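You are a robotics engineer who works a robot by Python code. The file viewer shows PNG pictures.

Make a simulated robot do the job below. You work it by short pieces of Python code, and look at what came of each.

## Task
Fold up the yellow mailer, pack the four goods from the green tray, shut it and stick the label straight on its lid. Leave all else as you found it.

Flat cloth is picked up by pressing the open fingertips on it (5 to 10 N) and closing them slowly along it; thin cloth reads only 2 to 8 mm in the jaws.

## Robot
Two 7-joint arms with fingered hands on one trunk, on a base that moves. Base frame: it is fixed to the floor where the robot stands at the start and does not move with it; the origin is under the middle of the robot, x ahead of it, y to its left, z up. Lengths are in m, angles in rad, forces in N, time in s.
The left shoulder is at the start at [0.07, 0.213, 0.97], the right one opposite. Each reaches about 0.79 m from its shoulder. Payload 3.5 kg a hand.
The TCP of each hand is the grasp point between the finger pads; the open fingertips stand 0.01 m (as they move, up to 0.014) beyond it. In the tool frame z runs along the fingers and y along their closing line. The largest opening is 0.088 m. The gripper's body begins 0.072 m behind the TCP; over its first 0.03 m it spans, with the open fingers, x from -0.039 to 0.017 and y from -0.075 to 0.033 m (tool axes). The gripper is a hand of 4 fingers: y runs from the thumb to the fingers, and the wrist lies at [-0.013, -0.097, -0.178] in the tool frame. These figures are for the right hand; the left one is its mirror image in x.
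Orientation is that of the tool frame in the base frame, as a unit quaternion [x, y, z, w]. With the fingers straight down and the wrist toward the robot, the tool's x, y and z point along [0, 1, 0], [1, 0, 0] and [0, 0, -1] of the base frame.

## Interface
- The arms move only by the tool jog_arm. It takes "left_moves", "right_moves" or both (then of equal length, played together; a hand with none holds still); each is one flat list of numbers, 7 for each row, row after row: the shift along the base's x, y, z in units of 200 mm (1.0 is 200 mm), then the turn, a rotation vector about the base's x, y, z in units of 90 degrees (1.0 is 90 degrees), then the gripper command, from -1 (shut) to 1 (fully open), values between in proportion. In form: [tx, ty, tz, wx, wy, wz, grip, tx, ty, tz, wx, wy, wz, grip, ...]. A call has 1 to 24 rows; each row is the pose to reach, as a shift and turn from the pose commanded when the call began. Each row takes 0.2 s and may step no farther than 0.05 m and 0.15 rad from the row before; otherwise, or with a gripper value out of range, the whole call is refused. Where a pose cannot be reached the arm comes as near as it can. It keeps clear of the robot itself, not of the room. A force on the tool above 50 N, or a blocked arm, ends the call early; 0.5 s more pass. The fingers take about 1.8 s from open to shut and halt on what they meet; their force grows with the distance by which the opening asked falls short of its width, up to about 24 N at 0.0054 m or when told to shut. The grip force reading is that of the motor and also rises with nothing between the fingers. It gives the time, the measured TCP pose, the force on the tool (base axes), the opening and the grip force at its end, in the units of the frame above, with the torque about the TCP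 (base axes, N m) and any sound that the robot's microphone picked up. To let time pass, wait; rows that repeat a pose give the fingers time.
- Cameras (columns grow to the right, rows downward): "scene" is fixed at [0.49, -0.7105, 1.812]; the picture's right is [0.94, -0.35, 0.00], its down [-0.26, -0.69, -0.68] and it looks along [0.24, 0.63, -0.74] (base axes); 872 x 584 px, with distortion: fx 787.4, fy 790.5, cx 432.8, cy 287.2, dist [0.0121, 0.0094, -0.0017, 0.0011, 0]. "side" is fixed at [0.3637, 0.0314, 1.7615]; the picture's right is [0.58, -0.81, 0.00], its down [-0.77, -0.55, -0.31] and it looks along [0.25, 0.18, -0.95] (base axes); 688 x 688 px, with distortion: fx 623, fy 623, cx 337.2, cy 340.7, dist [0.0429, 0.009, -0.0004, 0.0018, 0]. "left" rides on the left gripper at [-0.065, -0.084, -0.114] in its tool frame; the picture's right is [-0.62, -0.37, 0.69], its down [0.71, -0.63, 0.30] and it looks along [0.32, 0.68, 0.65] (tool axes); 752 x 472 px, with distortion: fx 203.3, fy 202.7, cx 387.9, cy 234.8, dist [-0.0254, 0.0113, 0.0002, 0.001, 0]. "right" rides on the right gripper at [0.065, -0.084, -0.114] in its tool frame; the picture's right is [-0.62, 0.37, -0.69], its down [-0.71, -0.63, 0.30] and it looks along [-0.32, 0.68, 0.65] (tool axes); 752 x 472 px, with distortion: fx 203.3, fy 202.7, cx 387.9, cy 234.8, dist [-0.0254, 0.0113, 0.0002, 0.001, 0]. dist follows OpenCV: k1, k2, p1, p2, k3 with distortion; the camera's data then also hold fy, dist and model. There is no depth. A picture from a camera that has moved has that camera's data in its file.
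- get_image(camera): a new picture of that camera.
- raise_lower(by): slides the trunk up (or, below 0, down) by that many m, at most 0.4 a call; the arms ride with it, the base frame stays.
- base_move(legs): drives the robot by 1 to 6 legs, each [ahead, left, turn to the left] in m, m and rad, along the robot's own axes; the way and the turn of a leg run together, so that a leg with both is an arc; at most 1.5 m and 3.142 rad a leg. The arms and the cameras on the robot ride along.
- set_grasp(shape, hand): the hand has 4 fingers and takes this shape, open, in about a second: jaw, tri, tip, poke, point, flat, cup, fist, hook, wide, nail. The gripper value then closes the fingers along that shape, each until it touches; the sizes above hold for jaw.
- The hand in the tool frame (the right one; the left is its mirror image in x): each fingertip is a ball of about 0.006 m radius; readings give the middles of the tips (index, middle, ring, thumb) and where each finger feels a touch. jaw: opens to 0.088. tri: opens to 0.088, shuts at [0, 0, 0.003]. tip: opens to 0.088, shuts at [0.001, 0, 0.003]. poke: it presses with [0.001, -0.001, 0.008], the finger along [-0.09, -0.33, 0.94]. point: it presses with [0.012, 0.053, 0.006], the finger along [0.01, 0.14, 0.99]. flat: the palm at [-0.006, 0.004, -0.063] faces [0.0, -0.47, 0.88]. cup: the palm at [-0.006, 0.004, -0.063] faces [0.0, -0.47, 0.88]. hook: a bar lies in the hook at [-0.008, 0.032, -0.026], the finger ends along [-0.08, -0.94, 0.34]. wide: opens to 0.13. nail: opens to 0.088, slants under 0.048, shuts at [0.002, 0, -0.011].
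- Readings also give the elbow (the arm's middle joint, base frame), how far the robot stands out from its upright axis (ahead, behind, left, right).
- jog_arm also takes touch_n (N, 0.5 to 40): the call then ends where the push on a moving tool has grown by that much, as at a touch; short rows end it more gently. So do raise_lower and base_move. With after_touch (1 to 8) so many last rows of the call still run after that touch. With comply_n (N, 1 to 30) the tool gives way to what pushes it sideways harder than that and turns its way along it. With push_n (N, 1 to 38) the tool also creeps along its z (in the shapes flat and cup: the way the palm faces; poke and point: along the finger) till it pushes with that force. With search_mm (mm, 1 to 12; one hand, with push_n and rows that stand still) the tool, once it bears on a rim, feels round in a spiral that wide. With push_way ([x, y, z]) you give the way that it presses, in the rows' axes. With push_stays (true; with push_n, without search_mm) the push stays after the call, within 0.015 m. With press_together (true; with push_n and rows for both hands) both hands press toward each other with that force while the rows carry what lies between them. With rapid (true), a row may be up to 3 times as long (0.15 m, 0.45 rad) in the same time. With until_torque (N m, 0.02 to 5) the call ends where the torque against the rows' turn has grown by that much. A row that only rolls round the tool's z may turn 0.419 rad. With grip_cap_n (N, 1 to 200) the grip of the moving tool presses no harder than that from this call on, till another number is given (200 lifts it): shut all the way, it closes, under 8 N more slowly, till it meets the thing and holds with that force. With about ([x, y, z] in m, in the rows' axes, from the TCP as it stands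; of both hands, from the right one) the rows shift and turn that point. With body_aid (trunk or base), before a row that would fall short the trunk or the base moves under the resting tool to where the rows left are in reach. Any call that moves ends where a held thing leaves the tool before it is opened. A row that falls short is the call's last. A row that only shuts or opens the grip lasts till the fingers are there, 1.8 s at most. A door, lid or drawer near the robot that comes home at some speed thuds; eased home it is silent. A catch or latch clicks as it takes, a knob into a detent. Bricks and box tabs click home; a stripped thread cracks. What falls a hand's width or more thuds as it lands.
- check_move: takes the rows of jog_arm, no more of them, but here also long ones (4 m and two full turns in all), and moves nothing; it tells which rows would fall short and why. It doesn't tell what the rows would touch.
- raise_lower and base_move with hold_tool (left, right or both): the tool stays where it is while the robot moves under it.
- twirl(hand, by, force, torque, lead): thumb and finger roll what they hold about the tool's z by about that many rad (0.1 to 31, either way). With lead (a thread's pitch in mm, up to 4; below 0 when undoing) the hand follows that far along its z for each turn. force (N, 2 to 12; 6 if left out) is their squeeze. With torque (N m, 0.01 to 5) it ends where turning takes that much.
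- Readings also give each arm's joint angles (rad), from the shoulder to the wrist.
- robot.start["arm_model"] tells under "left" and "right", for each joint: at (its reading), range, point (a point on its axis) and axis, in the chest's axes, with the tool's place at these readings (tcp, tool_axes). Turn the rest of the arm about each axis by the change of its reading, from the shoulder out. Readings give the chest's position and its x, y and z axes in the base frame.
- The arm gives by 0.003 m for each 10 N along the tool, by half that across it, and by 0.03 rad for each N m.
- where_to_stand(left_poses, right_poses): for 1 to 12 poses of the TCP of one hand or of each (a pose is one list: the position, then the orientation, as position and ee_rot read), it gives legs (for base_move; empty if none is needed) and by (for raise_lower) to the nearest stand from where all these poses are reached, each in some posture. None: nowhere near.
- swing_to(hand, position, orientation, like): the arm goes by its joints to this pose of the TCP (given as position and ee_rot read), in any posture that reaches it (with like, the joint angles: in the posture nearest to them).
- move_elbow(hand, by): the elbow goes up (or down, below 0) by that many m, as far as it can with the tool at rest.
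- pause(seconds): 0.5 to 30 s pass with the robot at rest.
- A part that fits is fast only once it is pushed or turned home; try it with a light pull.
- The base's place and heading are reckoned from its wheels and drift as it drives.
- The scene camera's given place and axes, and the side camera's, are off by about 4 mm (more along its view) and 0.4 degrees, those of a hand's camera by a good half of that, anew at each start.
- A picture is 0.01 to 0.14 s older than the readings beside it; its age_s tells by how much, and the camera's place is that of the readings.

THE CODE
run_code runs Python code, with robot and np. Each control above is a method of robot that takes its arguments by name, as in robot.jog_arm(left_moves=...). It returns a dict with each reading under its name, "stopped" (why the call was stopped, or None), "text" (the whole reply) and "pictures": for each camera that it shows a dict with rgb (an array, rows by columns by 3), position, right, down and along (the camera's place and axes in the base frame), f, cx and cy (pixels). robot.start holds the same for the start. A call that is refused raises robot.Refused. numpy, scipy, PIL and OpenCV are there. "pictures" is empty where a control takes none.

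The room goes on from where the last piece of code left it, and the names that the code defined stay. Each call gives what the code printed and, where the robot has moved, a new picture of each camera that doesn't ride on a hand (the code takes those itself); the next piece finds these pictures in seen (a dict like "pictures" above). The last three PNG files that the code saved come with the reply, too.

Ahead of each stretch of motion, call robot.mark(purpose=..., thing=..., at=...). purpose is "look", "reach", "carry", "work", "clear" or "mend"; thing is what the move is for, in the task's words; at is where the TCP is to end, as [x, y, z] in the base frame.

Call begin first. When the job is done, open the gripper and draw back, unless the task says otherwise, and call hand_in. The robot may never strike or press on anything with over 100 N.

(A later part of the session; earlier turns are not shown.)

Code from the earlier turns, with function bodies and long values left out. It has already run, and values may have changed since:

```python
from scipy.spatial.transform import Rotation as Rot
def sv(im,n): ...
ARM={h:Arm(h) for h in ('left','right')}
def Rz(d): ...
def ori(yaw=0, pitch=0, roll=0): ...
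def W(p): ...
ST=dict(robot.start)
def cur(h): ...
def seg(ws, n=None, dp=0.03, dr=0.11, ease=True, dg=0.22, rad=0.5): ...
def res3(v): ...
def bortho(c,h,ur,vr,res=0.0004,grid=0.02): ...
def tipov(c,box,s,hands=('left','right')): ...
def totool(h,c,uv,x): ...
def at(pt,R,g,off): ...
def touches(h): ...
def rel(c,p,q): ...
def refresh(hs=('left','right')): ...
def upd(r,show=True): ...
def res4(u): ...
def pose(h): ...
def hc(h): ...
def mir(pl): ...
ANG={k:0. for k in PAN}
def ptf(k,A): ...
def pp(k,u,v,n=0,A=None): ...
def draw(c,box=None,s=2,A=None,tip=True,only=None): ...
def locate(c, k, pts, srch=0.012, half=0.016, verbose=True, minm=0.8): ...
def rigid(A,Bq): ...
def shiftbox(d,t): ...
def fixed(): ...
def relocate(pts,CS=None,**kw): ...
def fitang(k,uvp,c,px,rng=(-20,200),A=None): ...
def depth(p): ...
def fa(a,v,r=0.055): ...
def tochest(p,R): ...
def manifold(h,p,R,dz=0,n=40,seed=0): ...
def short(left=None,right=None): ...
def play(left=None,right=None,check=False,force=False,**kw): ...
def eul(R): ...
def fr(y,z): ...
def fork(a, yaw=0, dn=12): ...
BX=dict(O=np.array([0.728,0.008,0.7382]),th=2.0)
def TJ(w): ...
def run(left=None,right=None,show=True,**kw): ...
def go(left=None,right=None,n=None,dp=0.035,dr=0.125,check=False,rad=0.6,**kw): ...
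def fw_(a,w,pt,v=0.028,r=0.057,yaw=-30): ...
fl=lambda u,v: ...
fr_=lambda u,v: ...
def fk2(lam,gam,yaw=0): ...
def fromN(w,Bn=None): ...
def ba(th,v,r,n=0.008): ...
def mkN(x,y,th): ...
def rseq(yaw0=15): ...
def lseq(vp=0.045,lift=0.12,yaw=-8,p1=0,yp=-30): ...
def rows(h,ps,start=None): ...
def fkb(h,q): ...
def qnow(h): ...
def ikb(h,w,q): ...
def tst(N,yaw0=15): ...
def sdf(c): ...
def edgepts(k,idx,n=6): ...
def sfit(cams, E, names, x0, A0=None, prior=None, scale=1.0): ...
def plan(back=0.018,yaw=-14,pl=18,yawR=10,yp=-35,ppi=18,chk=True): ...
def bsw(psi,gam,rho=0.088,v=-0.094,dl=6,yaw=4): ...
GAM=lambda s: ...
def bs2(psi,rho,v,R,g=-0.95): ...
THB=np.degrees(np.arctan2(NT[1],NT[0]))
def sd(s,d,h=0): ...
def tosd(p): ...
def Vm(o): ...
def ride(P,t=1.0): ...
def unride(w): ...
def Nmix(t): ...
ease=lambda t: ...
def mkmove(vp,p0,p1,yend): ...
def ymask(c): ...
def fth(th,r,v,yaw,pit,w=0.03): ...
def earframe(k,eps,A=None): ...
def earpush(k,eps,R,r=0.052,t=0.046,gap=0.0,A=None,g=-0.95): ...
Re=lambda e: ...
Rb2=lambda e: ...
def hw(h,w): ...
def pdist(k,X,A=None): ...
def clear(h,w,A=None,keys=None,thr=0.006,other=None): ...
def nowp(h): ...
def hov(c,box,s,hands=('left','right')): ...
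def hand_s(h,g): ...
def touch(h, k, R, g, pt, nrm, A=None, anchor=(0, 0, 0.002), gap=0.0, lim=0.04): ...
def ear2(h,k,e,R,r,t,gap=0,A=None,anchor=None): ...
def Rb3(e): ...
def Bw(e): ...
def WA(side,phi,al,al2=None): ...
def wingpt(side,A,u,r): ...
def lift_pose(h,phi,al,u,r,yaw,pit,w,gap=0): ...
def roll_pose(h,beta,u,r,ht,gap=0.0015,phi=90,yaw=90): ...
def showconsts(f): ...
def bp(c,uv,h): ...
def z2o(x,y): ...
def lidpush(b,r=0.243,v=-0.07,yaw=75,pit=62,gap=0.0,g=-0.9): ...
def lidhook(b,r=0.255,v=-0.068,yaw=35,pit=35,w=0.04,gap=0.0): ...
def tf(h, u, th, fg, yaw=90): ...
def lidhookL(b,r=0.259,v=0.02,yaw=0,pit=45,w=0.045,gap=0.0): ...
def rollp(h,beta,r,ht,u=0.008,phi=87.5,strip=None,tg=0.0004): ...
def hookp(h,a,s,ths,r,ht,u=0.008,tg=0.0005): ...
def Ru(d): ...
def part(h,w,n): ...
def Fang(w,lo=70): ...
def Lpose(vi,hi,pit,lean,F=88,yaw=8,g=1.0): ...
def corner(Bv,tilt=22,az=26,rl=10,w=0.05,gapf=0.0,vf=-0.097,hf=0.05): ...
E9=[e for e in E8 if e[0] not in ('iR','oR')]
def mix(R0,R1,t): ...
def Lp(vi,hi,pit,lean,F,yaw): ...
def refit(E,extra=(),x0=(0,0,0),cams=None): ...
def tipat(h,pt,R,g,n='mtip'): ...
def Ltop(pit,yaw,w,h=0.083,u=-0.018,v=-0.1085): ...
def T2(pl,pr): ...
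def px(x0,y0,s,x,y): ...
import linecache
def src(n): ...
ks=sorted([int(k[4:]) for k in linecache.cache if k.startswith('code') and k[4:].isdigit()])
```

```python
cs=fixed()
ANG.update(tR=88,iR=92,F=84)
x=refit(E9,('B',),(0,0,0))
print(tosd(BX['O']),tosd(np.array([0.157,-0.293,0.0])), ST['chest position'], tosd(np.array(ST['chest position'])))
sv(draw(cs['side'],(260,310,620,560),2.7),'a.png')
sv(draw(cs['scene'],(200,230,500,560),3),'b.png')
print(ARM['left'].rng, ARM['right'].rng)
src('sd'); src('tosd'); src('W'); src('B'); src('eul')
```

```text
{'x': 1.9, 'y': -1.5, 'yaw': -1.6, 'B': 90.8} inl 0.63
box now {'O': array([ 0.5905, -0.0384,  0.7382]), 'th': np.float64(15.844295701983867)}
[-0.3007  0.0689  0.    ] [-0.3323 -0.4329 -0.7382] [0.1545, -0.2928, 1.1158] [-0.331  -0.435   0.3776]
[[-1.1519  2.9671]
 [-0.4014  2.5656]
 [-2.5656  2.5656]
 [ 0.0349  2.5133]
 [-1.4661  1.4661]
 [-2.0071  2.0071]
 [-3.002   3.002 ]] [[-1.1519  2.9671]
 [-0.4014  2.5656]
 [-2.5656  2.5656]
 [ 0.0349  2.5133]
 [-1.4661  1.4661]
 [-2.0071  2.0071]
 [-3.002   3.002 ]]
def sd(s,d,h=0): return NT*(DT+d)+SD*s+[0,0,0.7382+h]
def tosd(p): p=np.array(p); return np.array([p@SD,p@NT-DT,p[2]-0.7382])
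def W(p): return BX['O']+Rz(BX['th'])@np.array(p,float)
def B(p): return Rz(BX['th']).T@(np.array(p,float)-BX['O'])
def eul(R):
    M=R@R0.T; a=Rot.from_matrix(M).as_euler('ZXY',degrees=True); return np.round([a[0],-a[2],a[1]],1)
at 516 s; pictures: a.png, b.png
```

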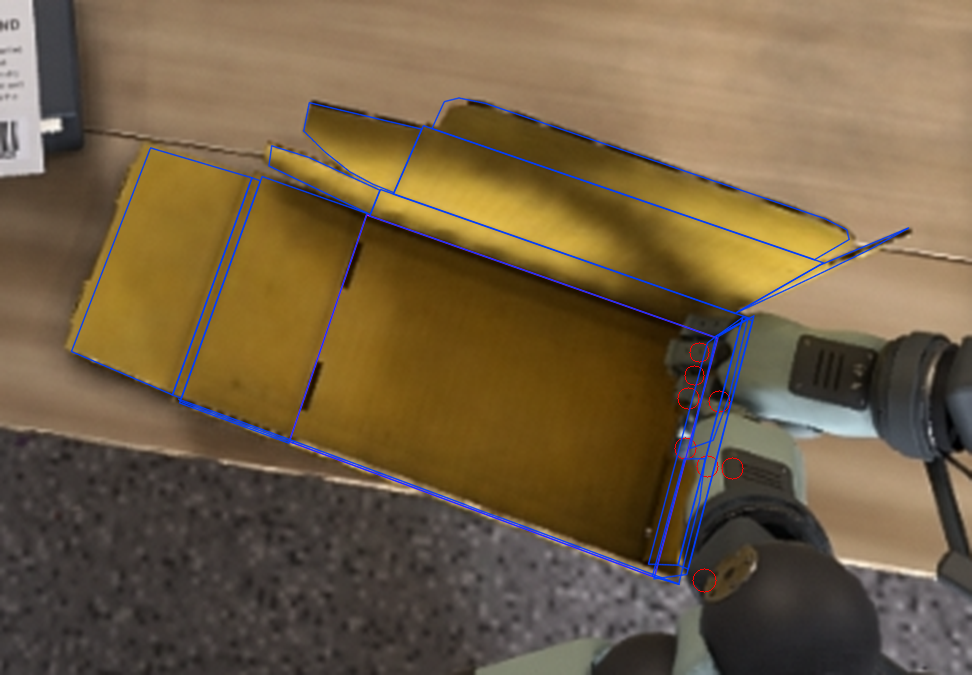

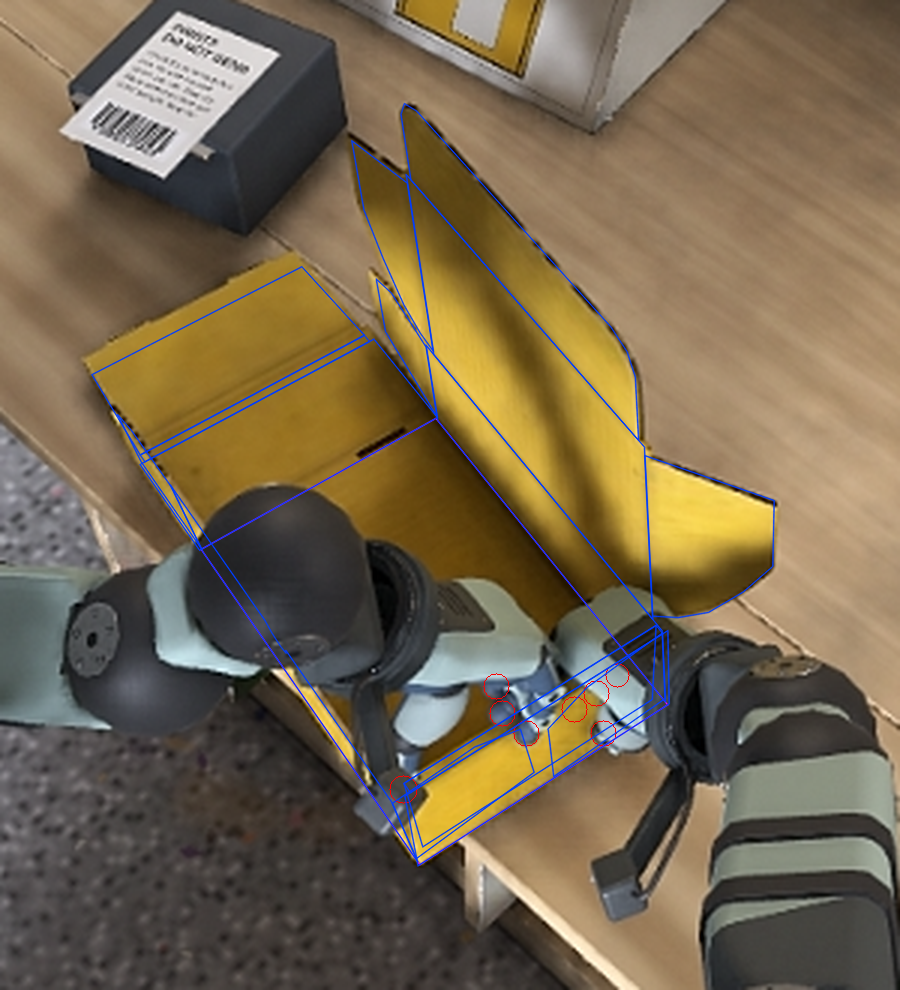

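```python
MM=np.diag([1.,-1,1]); MX=np.diag([-1.,1,1])
def mir(w): return (np.array(w[0])*[1,-1,1],MM@w[1]@MX,w[2])
def reframe(w,b0,b1):
    # a box-frame pose under frame b0, expressed in frame b1
    P=b0['O']+Rz(b0['th'])@w[0]; R=Rz(b0['th'])@w[1]
    return (Rz(b1['th']).T@(P-b1['O']),Rz(b1['th']).T@R,w[2])
def boxdist(T,lo,hi): 
    d=np.maximum(np.maximum(np.array(lo)-T,T-np.array(hi)),0); return np.linalg.norm(d,axis=1)
def room(h,w,thr=0.02):
    X,r_,N=hw(h,w); T=np.array([tosd(W(p)) for p in X]); o=[]
    for nm,lo,hi in(('disp',(-0.028,0.155,0),(0.125,0.285,0.075)),('label',(0.0,0.125,0.06),(0.1,0.2,0.082)),('card',(-0.12,0.34,0),(0.35,0.52,0.3))):
        d=boxdist(T,lo,hi)-r_; i=d.argmin()
        if d[i]<thr: o.append('%s:%s %.0f'%(nm,N[i],d[i]*1000))
    return o
def chain(h,ws,q=None,show=True,lab=None):
    q=qnow(h) if q is None else q; out=[]
    for i,w in enumerate(ws):
        s=ikb(h,w,q); q=s[0]; out.append(q)
        if show: print('  ',lab[i] if lab else i,w[0].round(3),eul(w[1]),np.round(q,2),np.round(s[1:],3))
    return out
BX0={'O':BX['O'].copy(),'th':BX['th']}
BX1={'O':sd(-0.365,0.067),'th':THB+9.3}
grabR=cur('right'); curL=cur('left')
BX.update({'O':BX1['O'].copy(),'th':BX1['th']})
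I=np.interp
ANG.update(B=88,F=88,eBL=0)
def Rhold(v,pit=-22,yaw=0,F=89,g=1.0):
    R=ori(yaw,pit); X,r_,N=hw('right',(np.zeros(3),R,g)); N=list(N)
    it=[N.index(k) for k in('itip','mtip','rtip')]
    p=np.array([-0.065,v,0.002-(X[it,2]-r_[it]).min()]); m=np.array([n.startswith('t') for n in N])
    for k in range(200):
        d=(pdist('F',X[m]+p,{'F':F})-r_[m]).min()
        if d<1e-4: break
        p[0]+=max(d,2e-4)
    return (p,R,g)
RH=Rhold(-0.02,-24,0)
print('RH',RH[0],[part('right',RH,n).round(3) for n in('itip','mtip','ttip','tip','tmcp')],clear('right',RH,thr=0.02))
chain('right',[grabR,(grabR[0]+[0,0,0.08],grabR[1],0),(np.array([-0.03,-0.06,0.13]),ori(45,-5),1),(RH[0]+[0,0,0.08],RH[1],1),RH])
Re_=lambda e: ori(-I(e,[0,90,150],[66,78,82]),I(e,[0,90,150],[12,20,14]))
EF=(0,18,36,55,75,95,115,135,154)
aF=[ear2('left','eFL',e,Re_(e),0.052,0.046) for e in EF]
Rb_=lambda e: MM@Rb3(e)@MX
EB=(0,12,25,40,58,78,100,120,137,152)
aB=[ear2('left','eBL',e,Rb_(e),I(e,[0,60,100],[0.057,0.055,0.05]),I(e,[0,35,90],[0.026,0.026,0.034]),anchor=np.array([I(e,[30,90],[.005,-.007]),I(e,[30,90],[.006,.002]),.003])) for e in EB]
S1L=[(0,0,-.046,.044,60,72,.088),(12,3,-.046,.044,60,72,.088),(28,5,-.046,.044,62,72,.088),(45,7,-.040,.044,68,70,.08),(62,11,-.024,.043,76,67,.068),(76,15,-.008,.042,83,65,.06),(87,18,0.004,.042,88,63,.058)]
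P1L=[lift_pose('left',*s) for s in S1L]
P2L=[rollp('left',b,r_,ht) for b,r_,ht in[(45,0.045,0.052),(68,0.046,0.052),(92,0.047,0.05),(112,0.046,0.046),(132,0.044,0.042),(150,0.042,0.038),(166,0.04,0.035)]]
qs=chain('left',[(np.array([-0.08,0.0,0.16]),ori(-25,0),0)]+aF+aB+[p for p,A in P1L]+P2L)
for e,w in zip(EF,aF): print('F',e,clear('left',w,{'eFL':e},thr=0.008,other=RH),room('left',w))
for e,w in zip(EB,aB): print('B',e,clear('left',w,{'eBL':e,'eFL':88},thr=0.012,other=RH),room('left',w,0.04))
for w,A in P1L: print('lift',clear('left',w,{**A,'eBL':88,'eFL':88},thr=0.008,other=RH),room('left',w,0.04))
for w in P2L: print('roll',clear('left',w,keys=['dL','lid','B','F'],thr=0.008,other=RH),room('left',w,0.04))
BX.update({'O':BX0['O'].copy(),'th':BX0['th']})
```

```text
RH [-0.0485 -0.02    0.0314] [array([-0.004, -0.015,  0.008]), array([-0.004, -0.029,  0.008]), array([-0.095, -0.02 ,  0.05 ]), array([-0.095, -0.02 ,  0.062]), array([-0.072, -0.02 ,  0.083])] ['base:itip 0', 'F:tpr -1', 'bench:itip 2']
   0 [ 0.032 -0.109  0.028] [91.4 12.9 -0.1] [ 1.52  0.41  0.66  0.86 -0.26 -1.11 -1.83] [0. 0.]
   1 [ 0.032 -0.109  0.108] [91.4 12.9 -0.1] [ 1.76  0.45  0.53  1.05 -0.41 -1.09 -1.63] [0. 0.]
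   2 [-0.03 -0.06  0.13] [45. -5.  0.] [ 2.22  0.44  0.53  1.93  0.2  -0.09 -1.09] [0. 0.]
   3 [-0.049 -0.02   0.111] [ -0. -24.   0.] [ 2.09  0.18  0.82  1.79  0.8  -0.15 -0.17] [0. 0.]
   4 [-0.049 -0.02   0.031] [ -0. -24.   0.] [ 1.86  0.17  0.81  1.69  0.78  0.01 -0.23] [0. 0.]
   0 [-0.08  0.    0.16] [-25.  -0.   0.] [ 0.63  0.03  2.19  2.07 -0.33  1.93 -2.72] [0. 0.]
   1 [-0.114  0.161  0.047] [-66.  12.   0.] [ 0.99  1.15  1.61  2.29  0.39  0.37 -1.92] [0. 0.]
   2 [-0.096  0.168  0.048] [-68.4  13.6   0. ] [ 1.24  1.16  1.33  2.22  0.28  0.23 -1.94] [0. 0.]
   3 [-0.075  0.168  0.049] [-70.8  15.2   0. ] [ 1.39  1.12  1.16  2.13  0.2   0.11 -1.94] [0. 0.]
   4 [-0.055  0.16   0.049] [-73.3  16.9   0. ] [ 1.49  1.04  1.04  2.03  0.12  0.01 -1.92] [0. 0.]
   5 [-0.039  0.146  0.05 ] [-76.   18.7   0. ] [ 1.57  0.95  0.92  1.94  0.02 -0.07 -1.89] [0. 0.]
   6 [-0.029  0.127  0.05 ] [-78.3  19.5   0. ] [ 1.63  0.84  0.83  1.88 -0.07 -0.11 -1.84] [0. 0.]
   7 [-0.026  0.11   0.05 ] [-79.7  17.5   0. ] [ 1.69  0.73  0.75  1.85 -0.1  -0.1  -1.76] [0. 0.]
   8 [-0.03   0.091  0.05 ] [-81.   15.5   0. ] [ 1.73  0.63  0.7   1.83 -0.12 -0.08 -1.69] [0. 0.]
   9 [-0.04   0.074  0.05 ] [-82.  14.   0.] [ 1.76  0.55  0.67  1.85 -0.13 -0.03 -1.64] [0. 0.]
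   10 [0.086 0.174 0.024] [-79.1  31.6 -23.6] [ 1.19  0.56  1.07  0.75 -0.48 -1.03 -1.22] [0. 0.]
   11 [0.073 0.174 0.025] [-78.8  31.4 -22.9] [ 1.24  0.61  0.97  0.88 -0.54 -0.94 -1.21] [0. 0.]
   12 [0.061 0.171 0.025] [-78.6  31.2 -22.2] [ 1.29  0.64  0.88  1.   -0.57 -0.85 -1.23] [0. 0.]
   13 [0.048 0.165 0.027] [-78.5  31.5 -19.2] [ 1.36  0.67  0.79  1.14 -0.6  -0.73 -1.29] [0. 0.]
   14 [0.034 0.156 0.032] [-78.5  32.9 -10.5] [ 1.45  0.7   0.67  1.33 -0.64 -0.55 -1.46] [0. 0.]
   15 [0.022 0.14  0.036] [-78.3  32.8  -1. ] [ 1.55  0.68  0.55  1.5  -0.67 -0.35 -1.64] [0. 0.]
   16 [0.015 0.123 0.038] [-77.3  30.6   0. ] [ 1.61  0.63  0.5   1.58 -0.65 -0.24 -1.65] [0. 0.]
   17 [0.014 0.105 0.038] [-76.   28.3   0. ] [ 1.64  0.57  0.48  1.62 -0.62 -0.15 -1.62] [0. 0.]
   18 [0.015 0.092 0.039] [-74.9  26.4  -0. ] [ 1.67  0.52  0.47  1.63 -0.59 -0.08 -1.57] [0. 0.]
   19 [0.02  0.08  0.038] [-74.  25.   0.] [ 1.68  0.47  0.48  1.61 -0.56 -0.05 -1.53] [0. 0.]
   20 [-0.063  0.243 -0.063] [-60.  72.   0.] [ 0.12  0.5   2.22  0.76 -0.93 -1.35 -1.86] [0. 0.]
   21 [-0.063  0.242 -0.027] [-60.  72.   0.] [ 0.15  0.68  1.99  1.01 -1.1  -1.09 -1.79] [0. 0.]
   22 [-0.063  0.232  0.008] [-62.  72.   0.] [ 0.24  0.83  1.8   1.25 -1.09 -0.94 -1.85] [0. 0.]
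   23 [-0.055  0.211  0.044] [-68.  70.   0.] [ 0.46  0.94  1.58  1.42 -1.02 -0.84 -1.88] [0. 0.]
   24 [-0.037  0.177  0.074] [-76.  67.   0.] [ 0.75  0.95  1.38  1.48 -0.9  -0.8  -1.85] [0. 0.]
   25 [-0.019  0.142  0.086] [-83.  65.   0.] [ 0.92  0.85  1.29  1.4  -0.85 -0.83 -1.77] [0. 0.]
   26 [-0.006  0.116  0.085] [-88.  63.   0.] [ 0.99  0.75  1.25  1.28 -0.83 -0.88 -1.69] [0. 0.]
   27 [-0.001  0.107  0.084] [-90.   61.5   0. ] [ 1.02  0.71  1.22  1.24 -0.82 -0.89 -1.66] [0. 0.]
   28 [-0.001  0.1    0.078] [-90.   45.5   0. ] [ 1.39  0.71  0.84  1.45 -0.66 -0.63 -1.72] [0. 0.]
   29 [-0.001  0.094  0.068] [-90.   29.7   0. ] [ 1.65  0.61  0.62  1.57 -0.48 -0.45 -1.69] [0. 0.]
   30 [-0.001  0.094  0.058] [-90.   19.3   0. ] [ 1.78  0.5   0.51  1.61 -0.39 -0.36 -1.63] [0. 0.]
   31 [-0.001  0.097  0.049] [-90.   10.5   0. ] [ 1.85  0.4   0.46  1.62 -0.29 -0.32 -1.57] [0. 0.]
   32 [-0.001  0.101  0.042] [-90.    4.8   0. ] [ 1.88  0.35  0.45  1.62 -0.2  -0.3  -1.54] [0. 0.]
   33 [-0.001  0.106  0.037] [-90.    1.7   0. ] [ 1.88  0.33  0.45  1.62 -0.15 -0.3  -1.53] [0. 0.]
F 0 ['eFL:rmid 0'] []
F 18 ['eFL:rmid 0'] []
F 36 ['eFL:rdip 0'] []
F 55 ['eFL:mmid -0'] []
F 75 ['eFL:mdip -0'] []
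F 95 ['eFL:mdip 0'] []
F 115 ['eFL:idip 0'] []
F 135 ['eFL:idip -0'] []
F 154 ['eFL:idip -0'] []
B 0 ['eBL:ttip -0', 'oL:ttip 12', 'bench:ttip 12'] ['disp:cuff2 14', 'label:wrist -6']
B 12 ['eBL:itip -0', 'oL:ttip 10', 'tL:ttip 11'] ['disp:cuff2 27', 'label:wrist 3']
B 25 ['eBL:itip -0', 'oL:ttip 11', 'tL:ttip 12'] ['disp:cuff2 40', 'label:wrist 14']
B 40 ['eBL:itip 0'] ['label:wrist 31']
B 58 ['eBL:idip -0'] []
B 78 ['eBL:idip 0'] []
B 100 ['eFL:itip 10', 'eBL:mmid 0'] []
B 120 ['eFL:tip 8', 'eBL:mmid 0'] []
B 137 ['eFL:tpr 6', 'eBL:rmid -0'] []
B 152 ['eFL:tmcp 6', 'eBL:rmid -0'] []
lift ['iL:mpip 0'] []
lift ['iL:mdip -0'] []
lift ['iL:itip 0'] []
lift ['iL:itip 0'] []
lift ['iL:itip 0'] []
lift ['iL:itip 0'] []
lift ['oL:ttip 8', 'iL:itip 0'] []
roll [] []
roll [] []
roll [] []
roll [] []
roll [] []
roll [] []
roll [] []
at 516 s; pictures: none, as the robot has not moved
```

```python
BX1={'O':sd(-0.38,0.066),'th':THB+9.0}
def setBX(b): BX.update({'O':np.array(b['O']).copy(),'th':b['th']})
setBX(BX1)
Rb_=lambda e: ori(-I(e,[0,90,150],[74,76,76]),I(e,[0,60,150],[31,30,22]))
aB=[ear2('left','eBL',e,Rb_(e),I(e,[0,60,100],[0.057,0.055,0.05]),I(e,[0,35,90],[0.03,0.03,0.038]),anchor=np.array([I(e,[30,90],[.003,-.007]),I(e,[30,90],[.0,.002]),.003])) for e in EB]
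for e,w in zip(EB,aB): print('B',e,w[0].round(3),clear('left',w,{'eBL':e,'eFL':88},thr=0.015,other=RH),room('left',w,0.04))
chain('left',aB[::3]+[p for p,A in P1L][::2]+P2L[::3],q=qs[10])
chain('right',[grabR,RH])
setBX(BX0)
gR1=reframe(grabR,BX1,BX0); print(gR1[0],eul(gR1[1]))
Lapp=(aF[0][0]+[-0.016,0.004,0.062],aF[0][1],-0.95)
Lapp0=reframe(Lapp,BX1,BX0); print(Lapp0[0],eul(Lapp0[1]))
cmdL=(curL[0]+[-0.002,0,-0.0165],curL[1],curL[2])
LW=[cmdL,(curL[0]+[-0.002,0,0.022],curL[1],curL[2]),(np.array([-0.10,-0.06,0.135]),ori(-8,-2),-0.2),(np.array([-0.16,0.0,0.13]),ori(-28,6),-0.7),Lapp0]
LL=seg(LW,n=18)
RR=[grabR]*4+seg([grabR,(gR1[0]+[0,0,0.0005],gR1[1],-1.0)],n=14)
print(short(left=LL,right=RR))
for i,(l,r_) in enumerate(zip(LL,RR)):
    # frame of the box at this row
    dth=np.degrees(Rot.from_matrix(r_[1]@grabR[1].T).as_rotvec()[2]); b={'th':BX0['th']+dth}; b['O']=W(r_[0])-Rz(b['th'])@grabR[0]
    lb=reframe(l,BX0,b); print(i,lb[0].round(3),clear('left',lb,thr=0.02,other=grabR))
chain('left',LL[::3]+[LL[-1]])
```

```text
B 0 [0.087 0.169 0.033] ['eBL:tip 0'] []
B 12 [0.076 0.17  0.034] ['eBL:ipip 0'] []
B 25 [0.065 0.168 0.034] ['eBL:idip -0'] []
B 40 [0.052 0.164 0.035] ['eBL:idip 0'] []
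B 58 [0.036 0.157 0.038] ['eBL:idip -0'] []
B 78 [0.022 0.141 0.041] ['eBL:idip 0'] []
B 100 [0.015 0.124 0.043] ['eFL:itip 10', 'eBL:mmid -0'] []
B 120 [0.013 0.106 0.043] ['eFL:tip 9', 'eBL:rmid 0'] []
B 137 [0.014 0.093 0.043] ['eFL:tpr 6', 'eBL:rmid -0'] []
B 152 [0.02  0.08  0.043] ['eFL:tmcp 9', 'eBL:rmid 0'] []
   0 [0.087 0.169 0.033] [-74.  31.   0.] [ 1.48  0.64  0.65  1.25 -0.63 -0.43 -1.53] [0. 0.]
   1 [0.052 0.164 0.035] [-74.9  30.3   0. ] [ 1.56  0.66  0.54  1.44 -0.65 -0.33 -1.59] [0. 0.]
   2 [0.015 0.124 0.043] [-76.   26.4   0. ] [ 1.68  0.58  0.47  1.65 -0.58 -0.15 -1.61] [0. 0.]
   3 [0.02  0.08  0.043] [-76.  22.   0.] [ 1.71  0.43  0.51  1.62 -0.47 -0.06 -1.5 ] [0. 0.]
   4 [-0.063  0.243 -0.063] [-60.  72.   0.] [ 0.13  0.49  2.17  0.78 -0.97 -1.3  -1.86] [0. 0.]
   5 [-0.063  0.232  0.008] [-62.  72.   0.] [ 0.27  0.82  1.75  1.27 -1.08 -0.91 -1.89] [0. 0.]
   6 [-0.037  0.177  0.074] [-76.  67.   0.] [ 0.77  0.93  1.36  1.5  -0.88 -0.77 -1.88] [0. 0.]
   7 [-0.006  0.116  0.085] [-88.  63.   0.] [ 0.99  0.72  1.25  1.3  -0.8  -0.85 -1.72] [0. 0.]
   8 [-0.001  0.107  0.084] [-90.   61.5   0. ] [ 1.03  0.68  1.21  1.25 -0.81 -0.86 -1.68] [0. 0.]
   9 [-0.001  0.094  0.058] [-90.   19.3   0. ] [ 1.72  0.54  0.67  1.61 -0.23 -0.36 -1.7 ] [0. 0.]
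   10 [-0.001  0.106  0.037] [-90.    1.7   0. ] [ 1.83  0.37  0.59  1.61 -0.01 -0.29 -1.59] [0. 0.]
   0 [ 0.032 -0.109  0.028] [91.4 12.9 -0.1] [ 1.52  0.44  0.65  0.86 -0.28 -1.12 -1.83] [0. 0.]
   1 [-0.049 -0.02   0.031] [ -0. -24.   0.] [ 1.87  0.21  0.79  1.72  0.77  0.02 -0.24] [0. 0.]
[ 0.0797 -0.1704  0.0278] [111.4  12.9  -0.1]
[-0.1659  0.0327  0.1093] [-46.  12.   0.]
left hand would fall short: row 10, 11, 12, 13, 14, 15, 16, 17, 18 (row 10: joint 3, 7 at its end (1 is at the shoulder); short by 0.013 m and 0.052 rad; another posture of the arm reaches the last pose; with body_aid the robot looks for a place from which the rows are in reach)
0 [-0.046 -0.117  0.078] ['F:ttip 8', 'eFR:mtip 3', 'eBR:mtip 19', 'oR:mtip -2', 'tR:mtip -6', 'iR:mtip -7', 'hand:mpip-palm 6']
1 [-0.046 -0.117  0.091] ['F:ttip 19', 'eFR:mtip 13', 'oR:mtip 5', 'tR:mtip 4', 'iR:mtip 4', 'hand:mpip-palm 7']
2 [-0.048 -0.114  0.103] ['oR:itip 17', 'tR:mtip 16', 'iR:mtip 16', 'hand:mpip-palm 15']
3 [-0.055 -0.107  0.112] ['hand:mmid-palm 27']
4 [-0.069 -0.09   0.118] []
5 [-0.084 -0.071  0.125] []
6 [-0.099 -0.049  0.131] []
7 [-0.112 -0.026  0.134] []
8 [-0.125 -0.002  0.133] []
9 [-0.136  0.024  0.132] []
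10 [-0.146  0.05   0.131] []
11 [-0.151  0.076  0.129] []
12 [-0.15   0.097  0.125] []
13 [-0.146  0.115  0.121] []
14 [-0.142  0.131  0.117] []
15 [-0.137  0.145  0.114] []
16 [-0.133  0.156  0.111] []
17 [-0.13   0.165  0.109] []
   0 [-0.046 -0.117  0.078] [  2.1 -10.4   0.3] [ 0.53 -0.1   2.26  1.74 -0.12  1.81 -2.52] [0. 0.]
   1 [-0.055 -0.107  0.112] [ 0.3 -8.9  0.1] [ 0.56 -0.08  2.25  1.86 -0.21  1.9  -2.61] [0. 0.]
   2 [-0.094 -0.066  0.131] [-6.9 -2.9 -0. ] [ 0.52  0.13  2.18  2.17 -0.41  1.92 -2.82] [0. 0.]
   3 [-0.134 -0.026  0.132] [-19.3   2.5  -0.3] [ 0.09  0.01  2.57  2.44  0.06  1.81 -3.  ] [0.009 0.041]
   4 [-0.161  0.007  0.126] [-31.7   7.2  -0.2] [-0.08  0.13  2.57  2.51  0.19  1.59 -3.  ] [0.044 0.173]
   5 [-0.164  0.025  0.114] [-41.6  10.5  -0.2] [ 1.29  1.1   1.57  2.5   0.66  0.53 -1.46] [0. 0.]
   6 [-0.166  0.033  0.109] [-46.  12.   0.] [ 1.44  1.16  1.34  2.47  0.48  0.41 -1.63] [0. 0.]
at 516 s; pictures: scene, side
```

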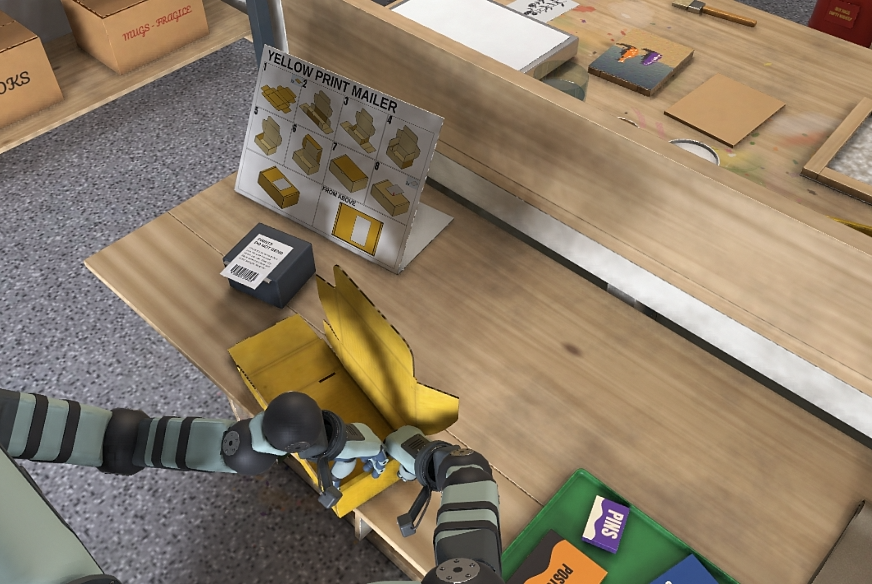

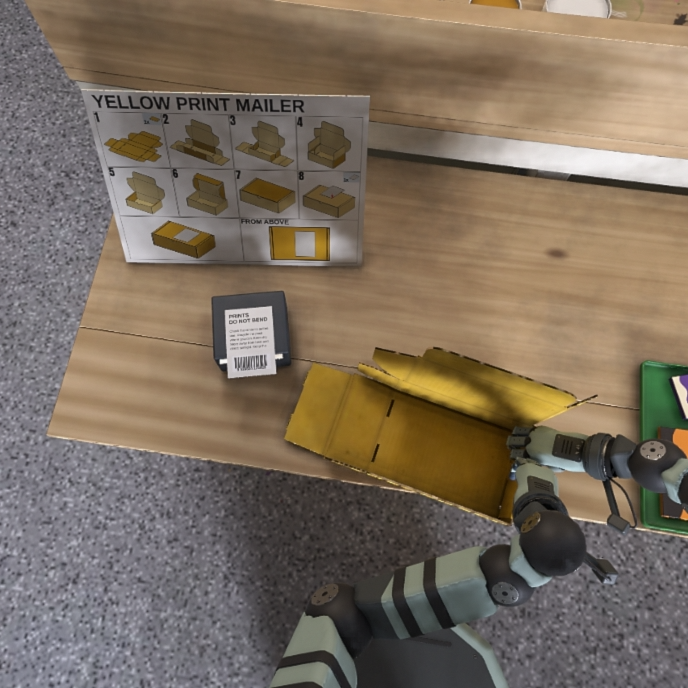

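```python
def tryL(ws,n=18):
    LL=seg([cmdL,(curL[0]+[-0.002,0,0.022],curL[1],curL[2])]+ws+[Lapp0],n=n)
    RR=[grabR]*4+seg([grabR,(gR1[0]+[0,0,0.0005],gR1[1],-1.0)],n=n-4)
    s=short(left=LL,right=RR); o=[]
    for i,(l,r_) in enumerate(zip(LL,RR)):
        dth=np.degrees(Rot.from_matrix(r_[1]@grabR[1].T).as_rotvec()[2]); b={'th':BX0['th']+dth}; b['O']=W(r_[0])-Rz(b['th'])@grabR[0]
        lb=reframe(l,BX0,b); c=clear('left',lb,thr=0.015,other=grabR)
        if c and i>2: o.append((i,c))
    print(s,o, max(Rot.from_matrix(a[1]@b[1].T).magnitude() for a,b in zip(LL,LL[1:]))); return LL,RR
Lapp=(aF[0][0]+[-0.016,0.004,0.062],aF[0][1],-0.95)
for ws in ([(np.array([-0.05,-0.06,0.135]),ori(-25,-2),-0.2),(np.array([-0.07,-0.01,0.135]),ori(-50,8),-0.7)],
           [(np.array([-0.05,-0.06,0.135]),ori(-30,5),-0.2),(np.array([-0.08,0.0,0.135]),ori(-58,20),-0.7)]):
    LL,RR=tryL(ws); chain('left',LL[::2]+[LL[-1]])
```

```text
left hand would fall short: row 7, 8, 9, 10, 11, 12, 13, 14, 15, 16, 17, 18 (row 7: the arm would meet the robot's body; short by 0.01 m and 0.087 rad; another posture of the arm reaches the last pose; with body_aid the robot looks for a place from which the rows are in reach) [(3, ['hand:mdip-palm 20'])] 0.10691967505028502
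   0 [-0.046 -0.117  0.081] [  2.1 -10.4   0.3] [ 0.53 -0.11  2.26  1.74 -0.13  1.82 -2.53] [0. 0.]
   1 [-0.046 -0.112  0.108] [ 0.2 -9.8  0.2] [ 0.56 -0.12  2.28  1.79 -0.17  1.88 -2.61] [0. 0.]
   2 [-0.047 -0.094  0.118] [-8.9 -7.  -0.3] [ 0.47 -0.12  2.42  1.9  -0.1   1.84 -2.82] [0. 0.]
   3 [-0.049 -0.071  0.129] [-19.7  -3.6  -0.3] [ 0.36 -0.17  2.57  2.    0.05  1.81 -3.  ] [0.008 0.037]
   4 [-0.055 -0.048  0.135] [-31.1   0.4  -0.4] [ 0.27 -0.15  2.57  2.1   0.21  1.74 -3.  ] [0.035 0.161]
   5 [-0.064 -0.025  0.135] [-42.4   5.   -0.5] [ 0.16 -0.08  2.57  2.19  0.35  1.6  -3.  ] [0.062 0.284]
   6 [-0.083 -0.004  0.132] [-49.5   8.5   0. ] [ 0.04  0.06  2.57  2.3   0.41  1.42 -3.  ] [0.077 0.357]
   7 [-0.123  0.014  0.121] [-47.8  10.2   0. ] [-0.12  0.26  2.57  2.47  0.32  1.29 -3.  ] [0.072 0.339]
   8 [-0.154  0.028  0.112] [-46.5  11.5   0. ] [ 1.28  1.12  1.57  2.44  0.61  0.4  -1.59] [0. 0.]
   9 [-0.166  0.033  0.109] [-46.  12.   0.] [ 1.44  1.16  1.33  2.47  0.47  0.41 -1.63] [0. 0.]
left hand would fall short: row 7, 8, 9, 10, 11, 12, 13, 14, 15, 16, 17, 18 (row 7: joint 3, 7 at its end (1 is at the shoulder); short by 0.01 m and 0.105 rad; another posture of the arm reaches the last pose; with body_aid the robot looks for a place from which the rows are in reach) [(3, ['hand:mdip-palm 20'])] 0.11850017333859572
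   0 [-0.046 -0.117  0.083] [  2.1 -10.4   0.3] [ 0.53 -0.11  2.26  1.74 -0.13  1.82 -2.53] [0. 0.]
   1 [-0.046 -0.112  0.109] [-0.6 -9.1 -0.1] [ 0.55 -0.11  2.29  1.81 -0.16  1.87 -2.62] [0. 0.]
   2 [-0.047 -0.095  0.118] [-10.2  -4.5  -0.8] [ 0.43 -0.11  2.43  1.93 -0.06  1.79 -2.82] [0. 0.]
   3 [-0.049 -0.075  0.128] [-21.5   1.   -0.8] [ 0.3  -0.16  2.57  2.04  0.09  1.72 -3.  ] [0.009 0.044]
   4 [-0.054 -0.052  0.135] [-33.6   6.9  -0.4] [ 0.21 -0.11  2.57  2.15  0.24  1.6  -3.  ] [0.037 0.172]
   5 [-0.067 -0.027  0.135] [-45.5  13.3  -0.9] [ 0.07  0.02  2.57  2.26  0.35  1.37 -3.  ] [0.065 0.307]
   6 [-0.079 -0.003  0.135] [-56.5  19.2  -0.2] [ 1.33  0.95  1.59  2.13  0.5   0.11 -1.75] [0. 0.]
   7 [-0.118  0.015  0.124] [-52.7  16.4  -0.2] [ 1.49  1.05  1.33  2.29  0.4   0.21 -1.69] [0. 0.]
   8 [-0.153  0.028  0.113] [-47.8  13.2  -0.1] [ 1.57  1.12  1.2   2.43  0.4   0.36 -1.64] [0. 0.]
   9 [-0.166  0.033  0.109] [-46.  12.   0.] [ 1.61  1.14  1.12  2.47  0.38  0.41 -1.62] [0. 0.]
at 516 s; pictures: scene, side
```

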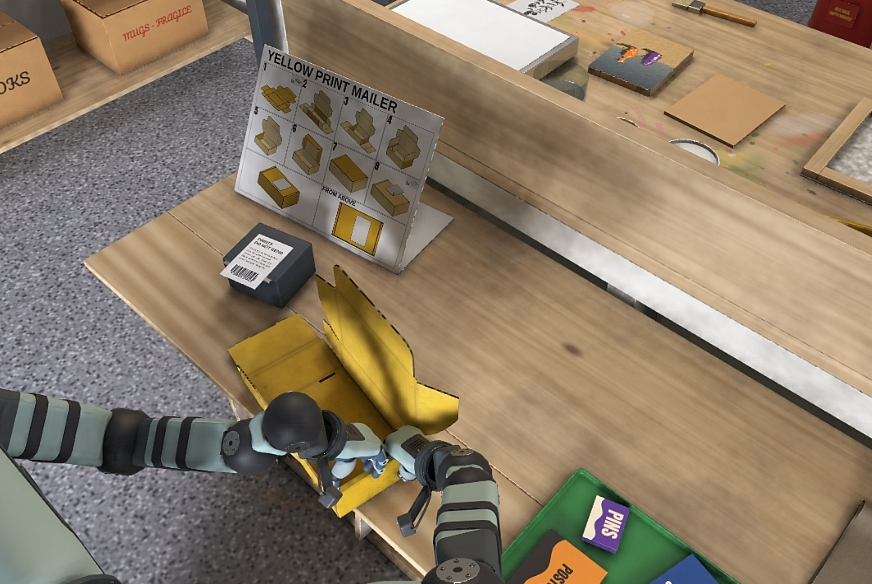

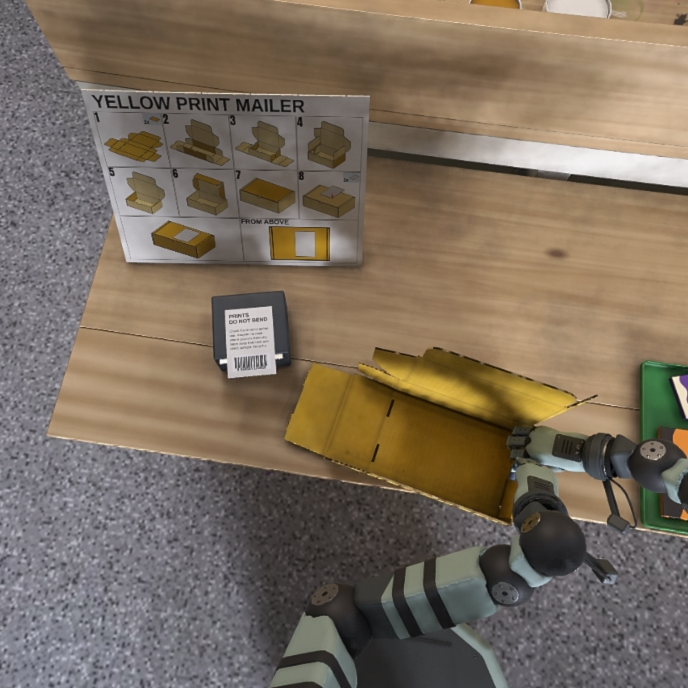

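```python
np.set_printoptions(suppress=True,precision=3,linewidth=170)
src('tochest')
for w in [(curL[0]+[-0.01,0.02,0.04],curL[1],0),(np.array([-0.06,-0.02,0.135]),ori(0,0),0),(np.array([-0.06,0.03,0.135]),ori(10,5),0),Lapp0]:
    m=manifold('left',w[0],w[1],n=60); print(w[0],eul(w[1])); print(m[::max(1,len(m)//9)].round(2))
```

```text
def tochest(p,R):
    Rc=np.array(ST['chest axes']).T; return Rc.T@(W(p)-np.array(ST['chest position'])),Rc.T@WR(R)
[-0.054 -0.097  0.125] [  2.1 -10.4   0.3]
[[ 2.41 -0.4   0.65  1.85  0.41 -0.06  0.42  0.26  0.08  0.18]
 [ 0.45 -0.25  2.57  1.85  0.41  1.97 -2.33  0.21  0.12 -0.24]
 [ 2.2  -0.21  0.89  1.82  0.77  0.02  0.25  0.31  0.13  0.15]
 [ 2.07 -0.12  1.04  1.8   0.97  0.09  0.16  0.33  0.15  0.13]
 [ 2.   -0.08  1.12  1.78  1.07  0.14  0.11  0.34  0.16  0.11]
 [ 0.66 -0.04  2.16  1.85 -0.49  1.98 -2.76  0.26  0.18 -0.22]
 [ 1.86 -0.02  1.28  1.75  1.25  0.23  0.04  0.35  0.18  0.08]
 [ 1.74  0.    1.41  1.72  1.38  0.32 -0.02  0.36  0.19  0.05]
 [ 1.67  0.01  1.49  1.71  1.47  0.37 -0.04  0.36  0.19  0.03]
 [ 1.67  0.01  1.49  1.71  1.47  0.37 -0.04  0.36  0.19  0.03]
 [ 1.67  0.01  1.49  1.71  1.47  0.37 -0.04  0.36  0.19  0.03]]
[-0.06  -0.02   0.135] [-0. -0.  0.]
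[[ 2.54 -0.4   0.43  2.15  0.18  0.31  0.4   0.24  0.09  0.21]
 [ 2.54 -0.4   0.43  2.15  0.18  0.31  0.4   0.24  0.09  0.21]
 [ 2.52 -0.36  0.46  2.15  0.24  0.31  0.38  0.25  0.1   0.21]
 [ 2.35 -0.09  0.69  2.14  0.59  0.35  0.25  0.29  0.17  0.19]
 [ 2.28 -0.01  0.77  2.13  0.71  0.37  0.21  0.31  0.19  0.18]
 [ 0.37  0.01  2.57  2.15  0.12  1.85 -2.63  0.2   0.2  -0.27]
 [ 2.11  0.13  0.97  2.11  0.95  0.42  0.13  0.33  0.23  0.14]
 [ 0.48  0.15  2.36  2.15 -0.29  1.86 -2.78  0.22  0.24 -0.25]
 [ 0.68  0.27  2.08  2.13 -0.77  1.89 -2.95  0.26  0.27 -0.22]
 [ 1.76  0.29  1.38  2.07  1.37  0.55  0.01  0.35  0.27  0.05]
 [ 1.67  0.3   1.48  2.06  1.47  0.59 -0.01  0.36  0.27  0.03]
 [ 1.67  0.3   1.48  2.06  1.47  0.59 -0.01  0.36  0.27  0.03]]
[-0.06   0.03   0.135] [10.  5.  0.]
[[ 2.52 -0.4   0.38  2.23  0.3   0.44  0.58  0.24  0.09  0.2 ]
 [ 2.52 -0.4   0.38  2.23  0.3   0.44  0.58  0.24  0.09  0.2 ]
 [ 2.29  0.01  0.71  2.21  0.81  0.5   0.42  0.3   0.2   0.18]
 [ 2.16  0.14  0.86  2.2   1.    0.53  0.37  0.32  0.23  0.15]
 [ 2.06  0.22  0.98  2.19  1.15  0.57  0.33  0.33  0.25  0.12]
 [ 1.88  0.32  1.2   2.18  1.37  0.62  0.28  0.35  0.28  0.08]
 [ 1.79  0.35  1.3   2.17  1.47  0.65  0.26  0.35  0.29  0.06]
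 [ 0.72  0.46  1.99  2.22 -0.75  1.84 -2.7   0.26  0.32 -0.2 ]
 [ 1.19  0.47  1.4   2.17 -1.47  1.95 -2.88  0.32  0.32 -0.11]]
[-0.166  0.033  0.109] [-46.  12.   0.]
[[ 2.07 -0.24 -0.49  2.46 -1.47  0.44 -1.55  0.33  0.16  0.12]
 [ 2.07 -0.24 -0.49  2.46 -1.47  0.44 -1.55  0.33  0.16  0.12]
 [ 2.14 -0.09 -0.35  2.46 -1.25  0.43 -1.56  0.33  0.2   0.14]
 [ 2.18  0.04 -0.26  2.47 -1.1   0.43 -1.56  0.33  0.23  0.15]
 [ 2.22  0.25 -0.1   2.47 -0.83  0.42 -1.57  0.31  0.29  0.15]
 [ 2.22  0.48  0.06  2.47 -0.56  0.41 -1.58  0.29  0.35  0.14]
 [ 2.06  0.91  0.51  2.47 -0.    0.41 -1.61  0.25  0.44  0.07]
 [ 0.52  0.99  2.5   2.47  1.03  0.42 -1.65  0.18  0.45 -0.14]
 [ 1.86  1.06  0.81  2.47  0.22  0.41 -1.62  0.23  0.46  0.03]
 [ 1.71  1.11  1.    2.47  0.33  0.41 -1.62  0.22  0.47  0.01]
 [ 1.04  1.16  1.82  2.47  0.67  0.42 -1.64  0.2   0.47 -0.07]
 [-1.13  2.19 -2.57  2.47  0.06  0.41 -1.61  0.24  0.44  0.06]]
at 516 s; pictures: none, as the robot has not moved
```

```python
def jpath(h,qs_,n):
    qs_=np.array(qs_); L=np.r_[0,np.cumsum(np.linalg.norm(np.diff(qs_,axis=0),axis=1))]
    t=np.arange(1,n+1)/n; t=0.6*t+0.4*(0.5-0.5*np.cos(np.pi*t))
    return [fkb(h,np.array([np.interp(x*L[-1],L,qs_[:,j]) for j in range(7)])) for x in t]
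up0=(curL[0]+[-0.008,0.012,0.04],curL[1],0.0)
qa=ikb('left',up0,qnow('left'))[0]
for qb0 in ([1.04,1.16,1.82,2.47,0.67,0.42,-1.64],[0.52,0.99,2.5,2.47,1.03,0.42,-1.65],[1.44,1.16,1.33,2.47,0.47,0.41,-1.63]):
    qb=ikb('left',Lapp0,np.array(qb0))[0]
    J=jpath('left',[qa,qb],16)
    LL=seg([cmdL,(curL[0]+[-0.002,0,0.018],curL[1],curL[2]),up0],n=4,ease=False)+[(p,R,I(i,[0,12],[0,-0.95])) for i,(p,R) in enumerate(J)]
    print(qb.round(2), short(left=LL))
    for w in LL[4::2]: print('   ',w[0].round(3),eul(w[1]),tosd(W(w[0])).round(2))
    print(max(Rot.from_matrix(a[1]@b[1].T).magnitude() for a,b in zip(LL,LL[1:])),max(np.linalg.norm(a[0]-b[0]) for a,b in zip(LL,LL[1:])))
```

```text
[ 1.37  1.17  1.42  2.47  0.51  0.41 -1.63] None
    [-0.037 -0.096  0.131] [ 1.6 -4.5  1.9] [-0.39  0.01  0.13]
    [-0.007 -0.08   0.151] [-0.7  9.   5.3] [-0.38  0.05  0.15]
    [ 0.012 -0.068  0.172] [-6.  21.9  9.3] [-0.37  0.07  0.17]
    [ 0.012 -0.06   0.183] [-14.5  30.2  13.5] [-0.36  0.07  0.18]
    [-0.01  -0.047  0.174] [-25.2  31.3  16.2] [-0.34  0.05  0.17]
    [-0.049 -0.024  0.152] [-35.4  26.6  15. ] [-0.32  0.02  0.15]
    [-0.098  0.002  0.129] [-42.3  20.    9.9] [-0.28 -0.03  0.13]
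    [-0.145  0.025  0.114] [-45.4  14.2   3.2] [-0.25 -0.07  0.11]
0.13254000917610867 0.030103992526225722
[ 1.27  1.17  1.54  2.47  0.55  0.41 -1.63] None
    [-0.037 -0.095  0.131] [ 1.7 -4.7  1.8] [-0.39  0.01  0.13]
    [-0.008 -0.077  0.148] [-0.3  8.4  4.9] [-0.37  0.05  0.15]
    [ 0.012 -0.063  0.169] [-5.2 21.2  8.4] [-0.36  0.07  0.17]
    [ 0.013 -0.054  0.18 ] [-13.5  29.6  12.3] [-0.36  0.07  0.18]
    [-0.009 -0.042  0.173] [-24.2  31.2  14.8] [-0.34  0.05  0.17]
    [-0.048 -0.022  0.153] [-34.5  26.9  13.9] [-0.31  0.02  0.15]
    [-0.097  0.002  0.13 ] [-41.7  20.4   9.3] [-0.28 -0.03  0.13]
    [-0.145  0.024  0.114] [-45.3  14.4   3. ] [-0.25 -0.07  0.11]
0.12839426595477926 0.029925926856138672
[ 1.54  1.15  1.22  2.47  0.42  0.41 -1.63] None
    [-0.037 -0.098  0.133] [ 1.3 -4.1  2. ] [-0.39  0.01  0.13]
    [-0.007 -0.086  0.156] [-1.6 10.   6. ] [-0.38  0.05  0.16]
    [ 0.011 -0.078  0.178] [-7.4 23.2 10.7] [-0.38  0.06  0.18]
    [ 0.01  -0.071  0.186] [-16.3  31.2  15.7] [-0.37  0.07  0.19]
    [-0.012 -0.055  0.174] [-27.2  31.3  18.7] [-0.35  0.05  0.17]
    [-0.051 -0.027  0.149] [-37.1  25.9  17.1] [-0.32  0.01  0.15]
    [-0.099  0.003  0.127] [-43.3  19.2  11.1] [-0.28 -0.03  0.13]
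    [-0.146  0.025  0.113] [-45.7  13.9   3.5] [-0.25 -0.07  0.11]
0.14029991390957128 0.03063650327112293
at 516 s; pictures: scene, side
```

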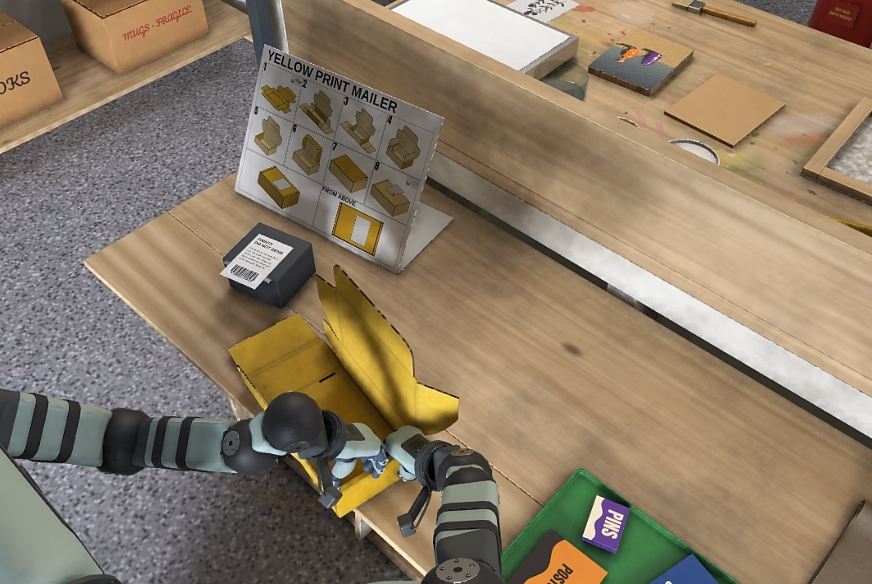

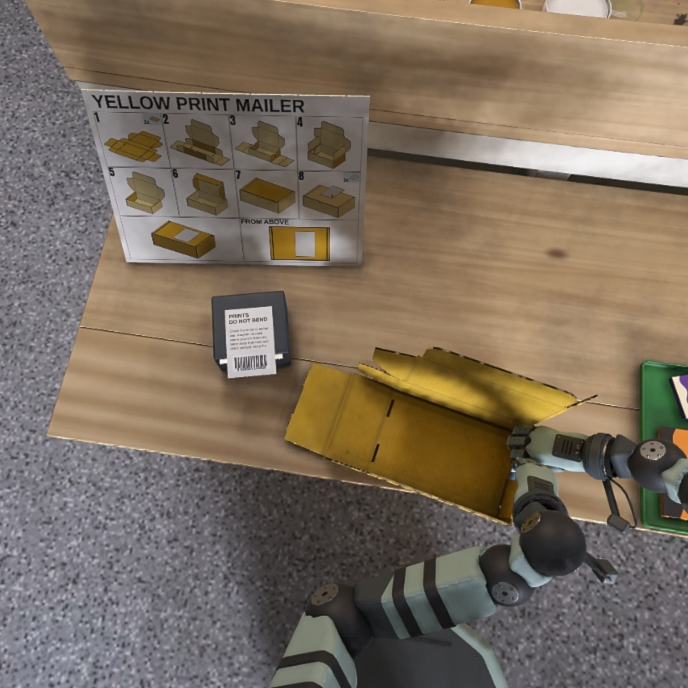

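```python
setBX(BX1)
Re_=lambda e: ori(-I(e,[0,90,150],[74,78,82]),I(e,[0,90,150],[16,20,14]))
aF=[ear2('left','eFL',e,Re_(e),0.052,0.046) for e in EF]
setBX(BX0)
Lapp=(aF[0][0]+[-0.016,0.004,0.055],aF[0][1],-0.95); Lapp0=reframe(Lapp,BX1,BX0)
up0=(curL[0]+[-0.022,0.04,0.04],curL[1],0.0)
qa=ikb('left',up0,qnow('left'))[0]
qb=ikb('left',Lapp0,np.array([1.04,1.16,1.82,2.47,0.67,0.42,-1.64]))[0]
J=jpath('left',[qa,qb],17)
e0=Lapp0[0]-J[-1][0]
LL=seg([cmdL,(curL[0]+[-0.003,0.001,0.018],curL[1],curL[2]),up0],n=5,ease=False)+[(p,R,I(i,[0,12],[0,-0.95])) for i,(p,R) in enumerate(J)]
RR=[grabR]*5+seg([grabR,(gR1[0]+[0,0,0.0005],gR1[1],-1.0)],n=15)+[(gR1[0]+[0,0,0.0005],gR1[1],-1.0)]*2
print(qb.round(2),e0,short(left=LL,right=RR))
for i,(l,r_) in enumerate(zip(LL,RR)):
    dth=np.degrees(Rot.from_matrix(r_[1]@grabR[1].T).as_rotvec()[2]); b={'th':BX0['th']+dth}; b['O']=W(r_[0])-Rz(b['th'])@grabR[0]
    lb=reframe(l,BX0,b); print(i,lb[0].round(3),clear('left',lb,thr=0.025,other=grabR))
print(max(Rot.from_matrix(a[1]@b[1].T).magnitude() for a,b in zip(LL,LL[1:])),max(np.linalg.norm(a[0]-b[0]) for a,b in zip(LL,LL[1:])))
```

```text
[ 1.3   1.21  1.42  2.39  0.4   0.21 -1.86] [ 0. -0.  0.] None
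0 [-0.046 -0.116  0.085] ['F:ttip 13', 'eFR:mtip 8', 'eBR:itip 24', 'oR:mtip 1', 'tR:mtip -2', 'iR:mtip -2', 'hand:mpip-palm 7']
1 [-0.048 -0.113  0.099] ['eFR:mtip 21', 'oR:itip 13', 'tR:mtip 13', 'iR:mtip 13', 'hand:mpip-palm 13']
2 [-0.053 -0.104  0.11 ] ['oR:itip 24', 'tR:itip 23', 'iR:itip 23', 'hand:mmid-palm 25']
3 [-0.059 -0.09   0.117] []
4 [-0.066 -0.077  0.125] []
5 [-0.052 -0.066  0.13 ] []
6 [-0.038 -0.054  0.136] []
7 [-0.024 -0.043  0.145] []
8 [-0.012 -0.032  0.154] []
9 [-0.002 -0.023  0.163] []
10 [ 0.003 -0.015  0.17 ] []
11 [ 0.004 -0.007  0.174] []
12 [0.001 0.002 0.173] []
13 [-0.007  0.014  0.168] []
14 [-0.018  0.03   0.16 ] []
15 [-0.031  0.049  0.149] []
16 [-0.046  0.071  0.137] []
17 [-0.062  0.094  0.127] []
18 [-0.078  0.117  0.117] []
19 [-0.094  0.139  0.11 ] []
20 [-0.112  0.154  0.105] []
21 [-0.127  0.166  0.102] []
0.1296849892850333 0.027290104426356307
at 516 s; pictures: scene, side
```

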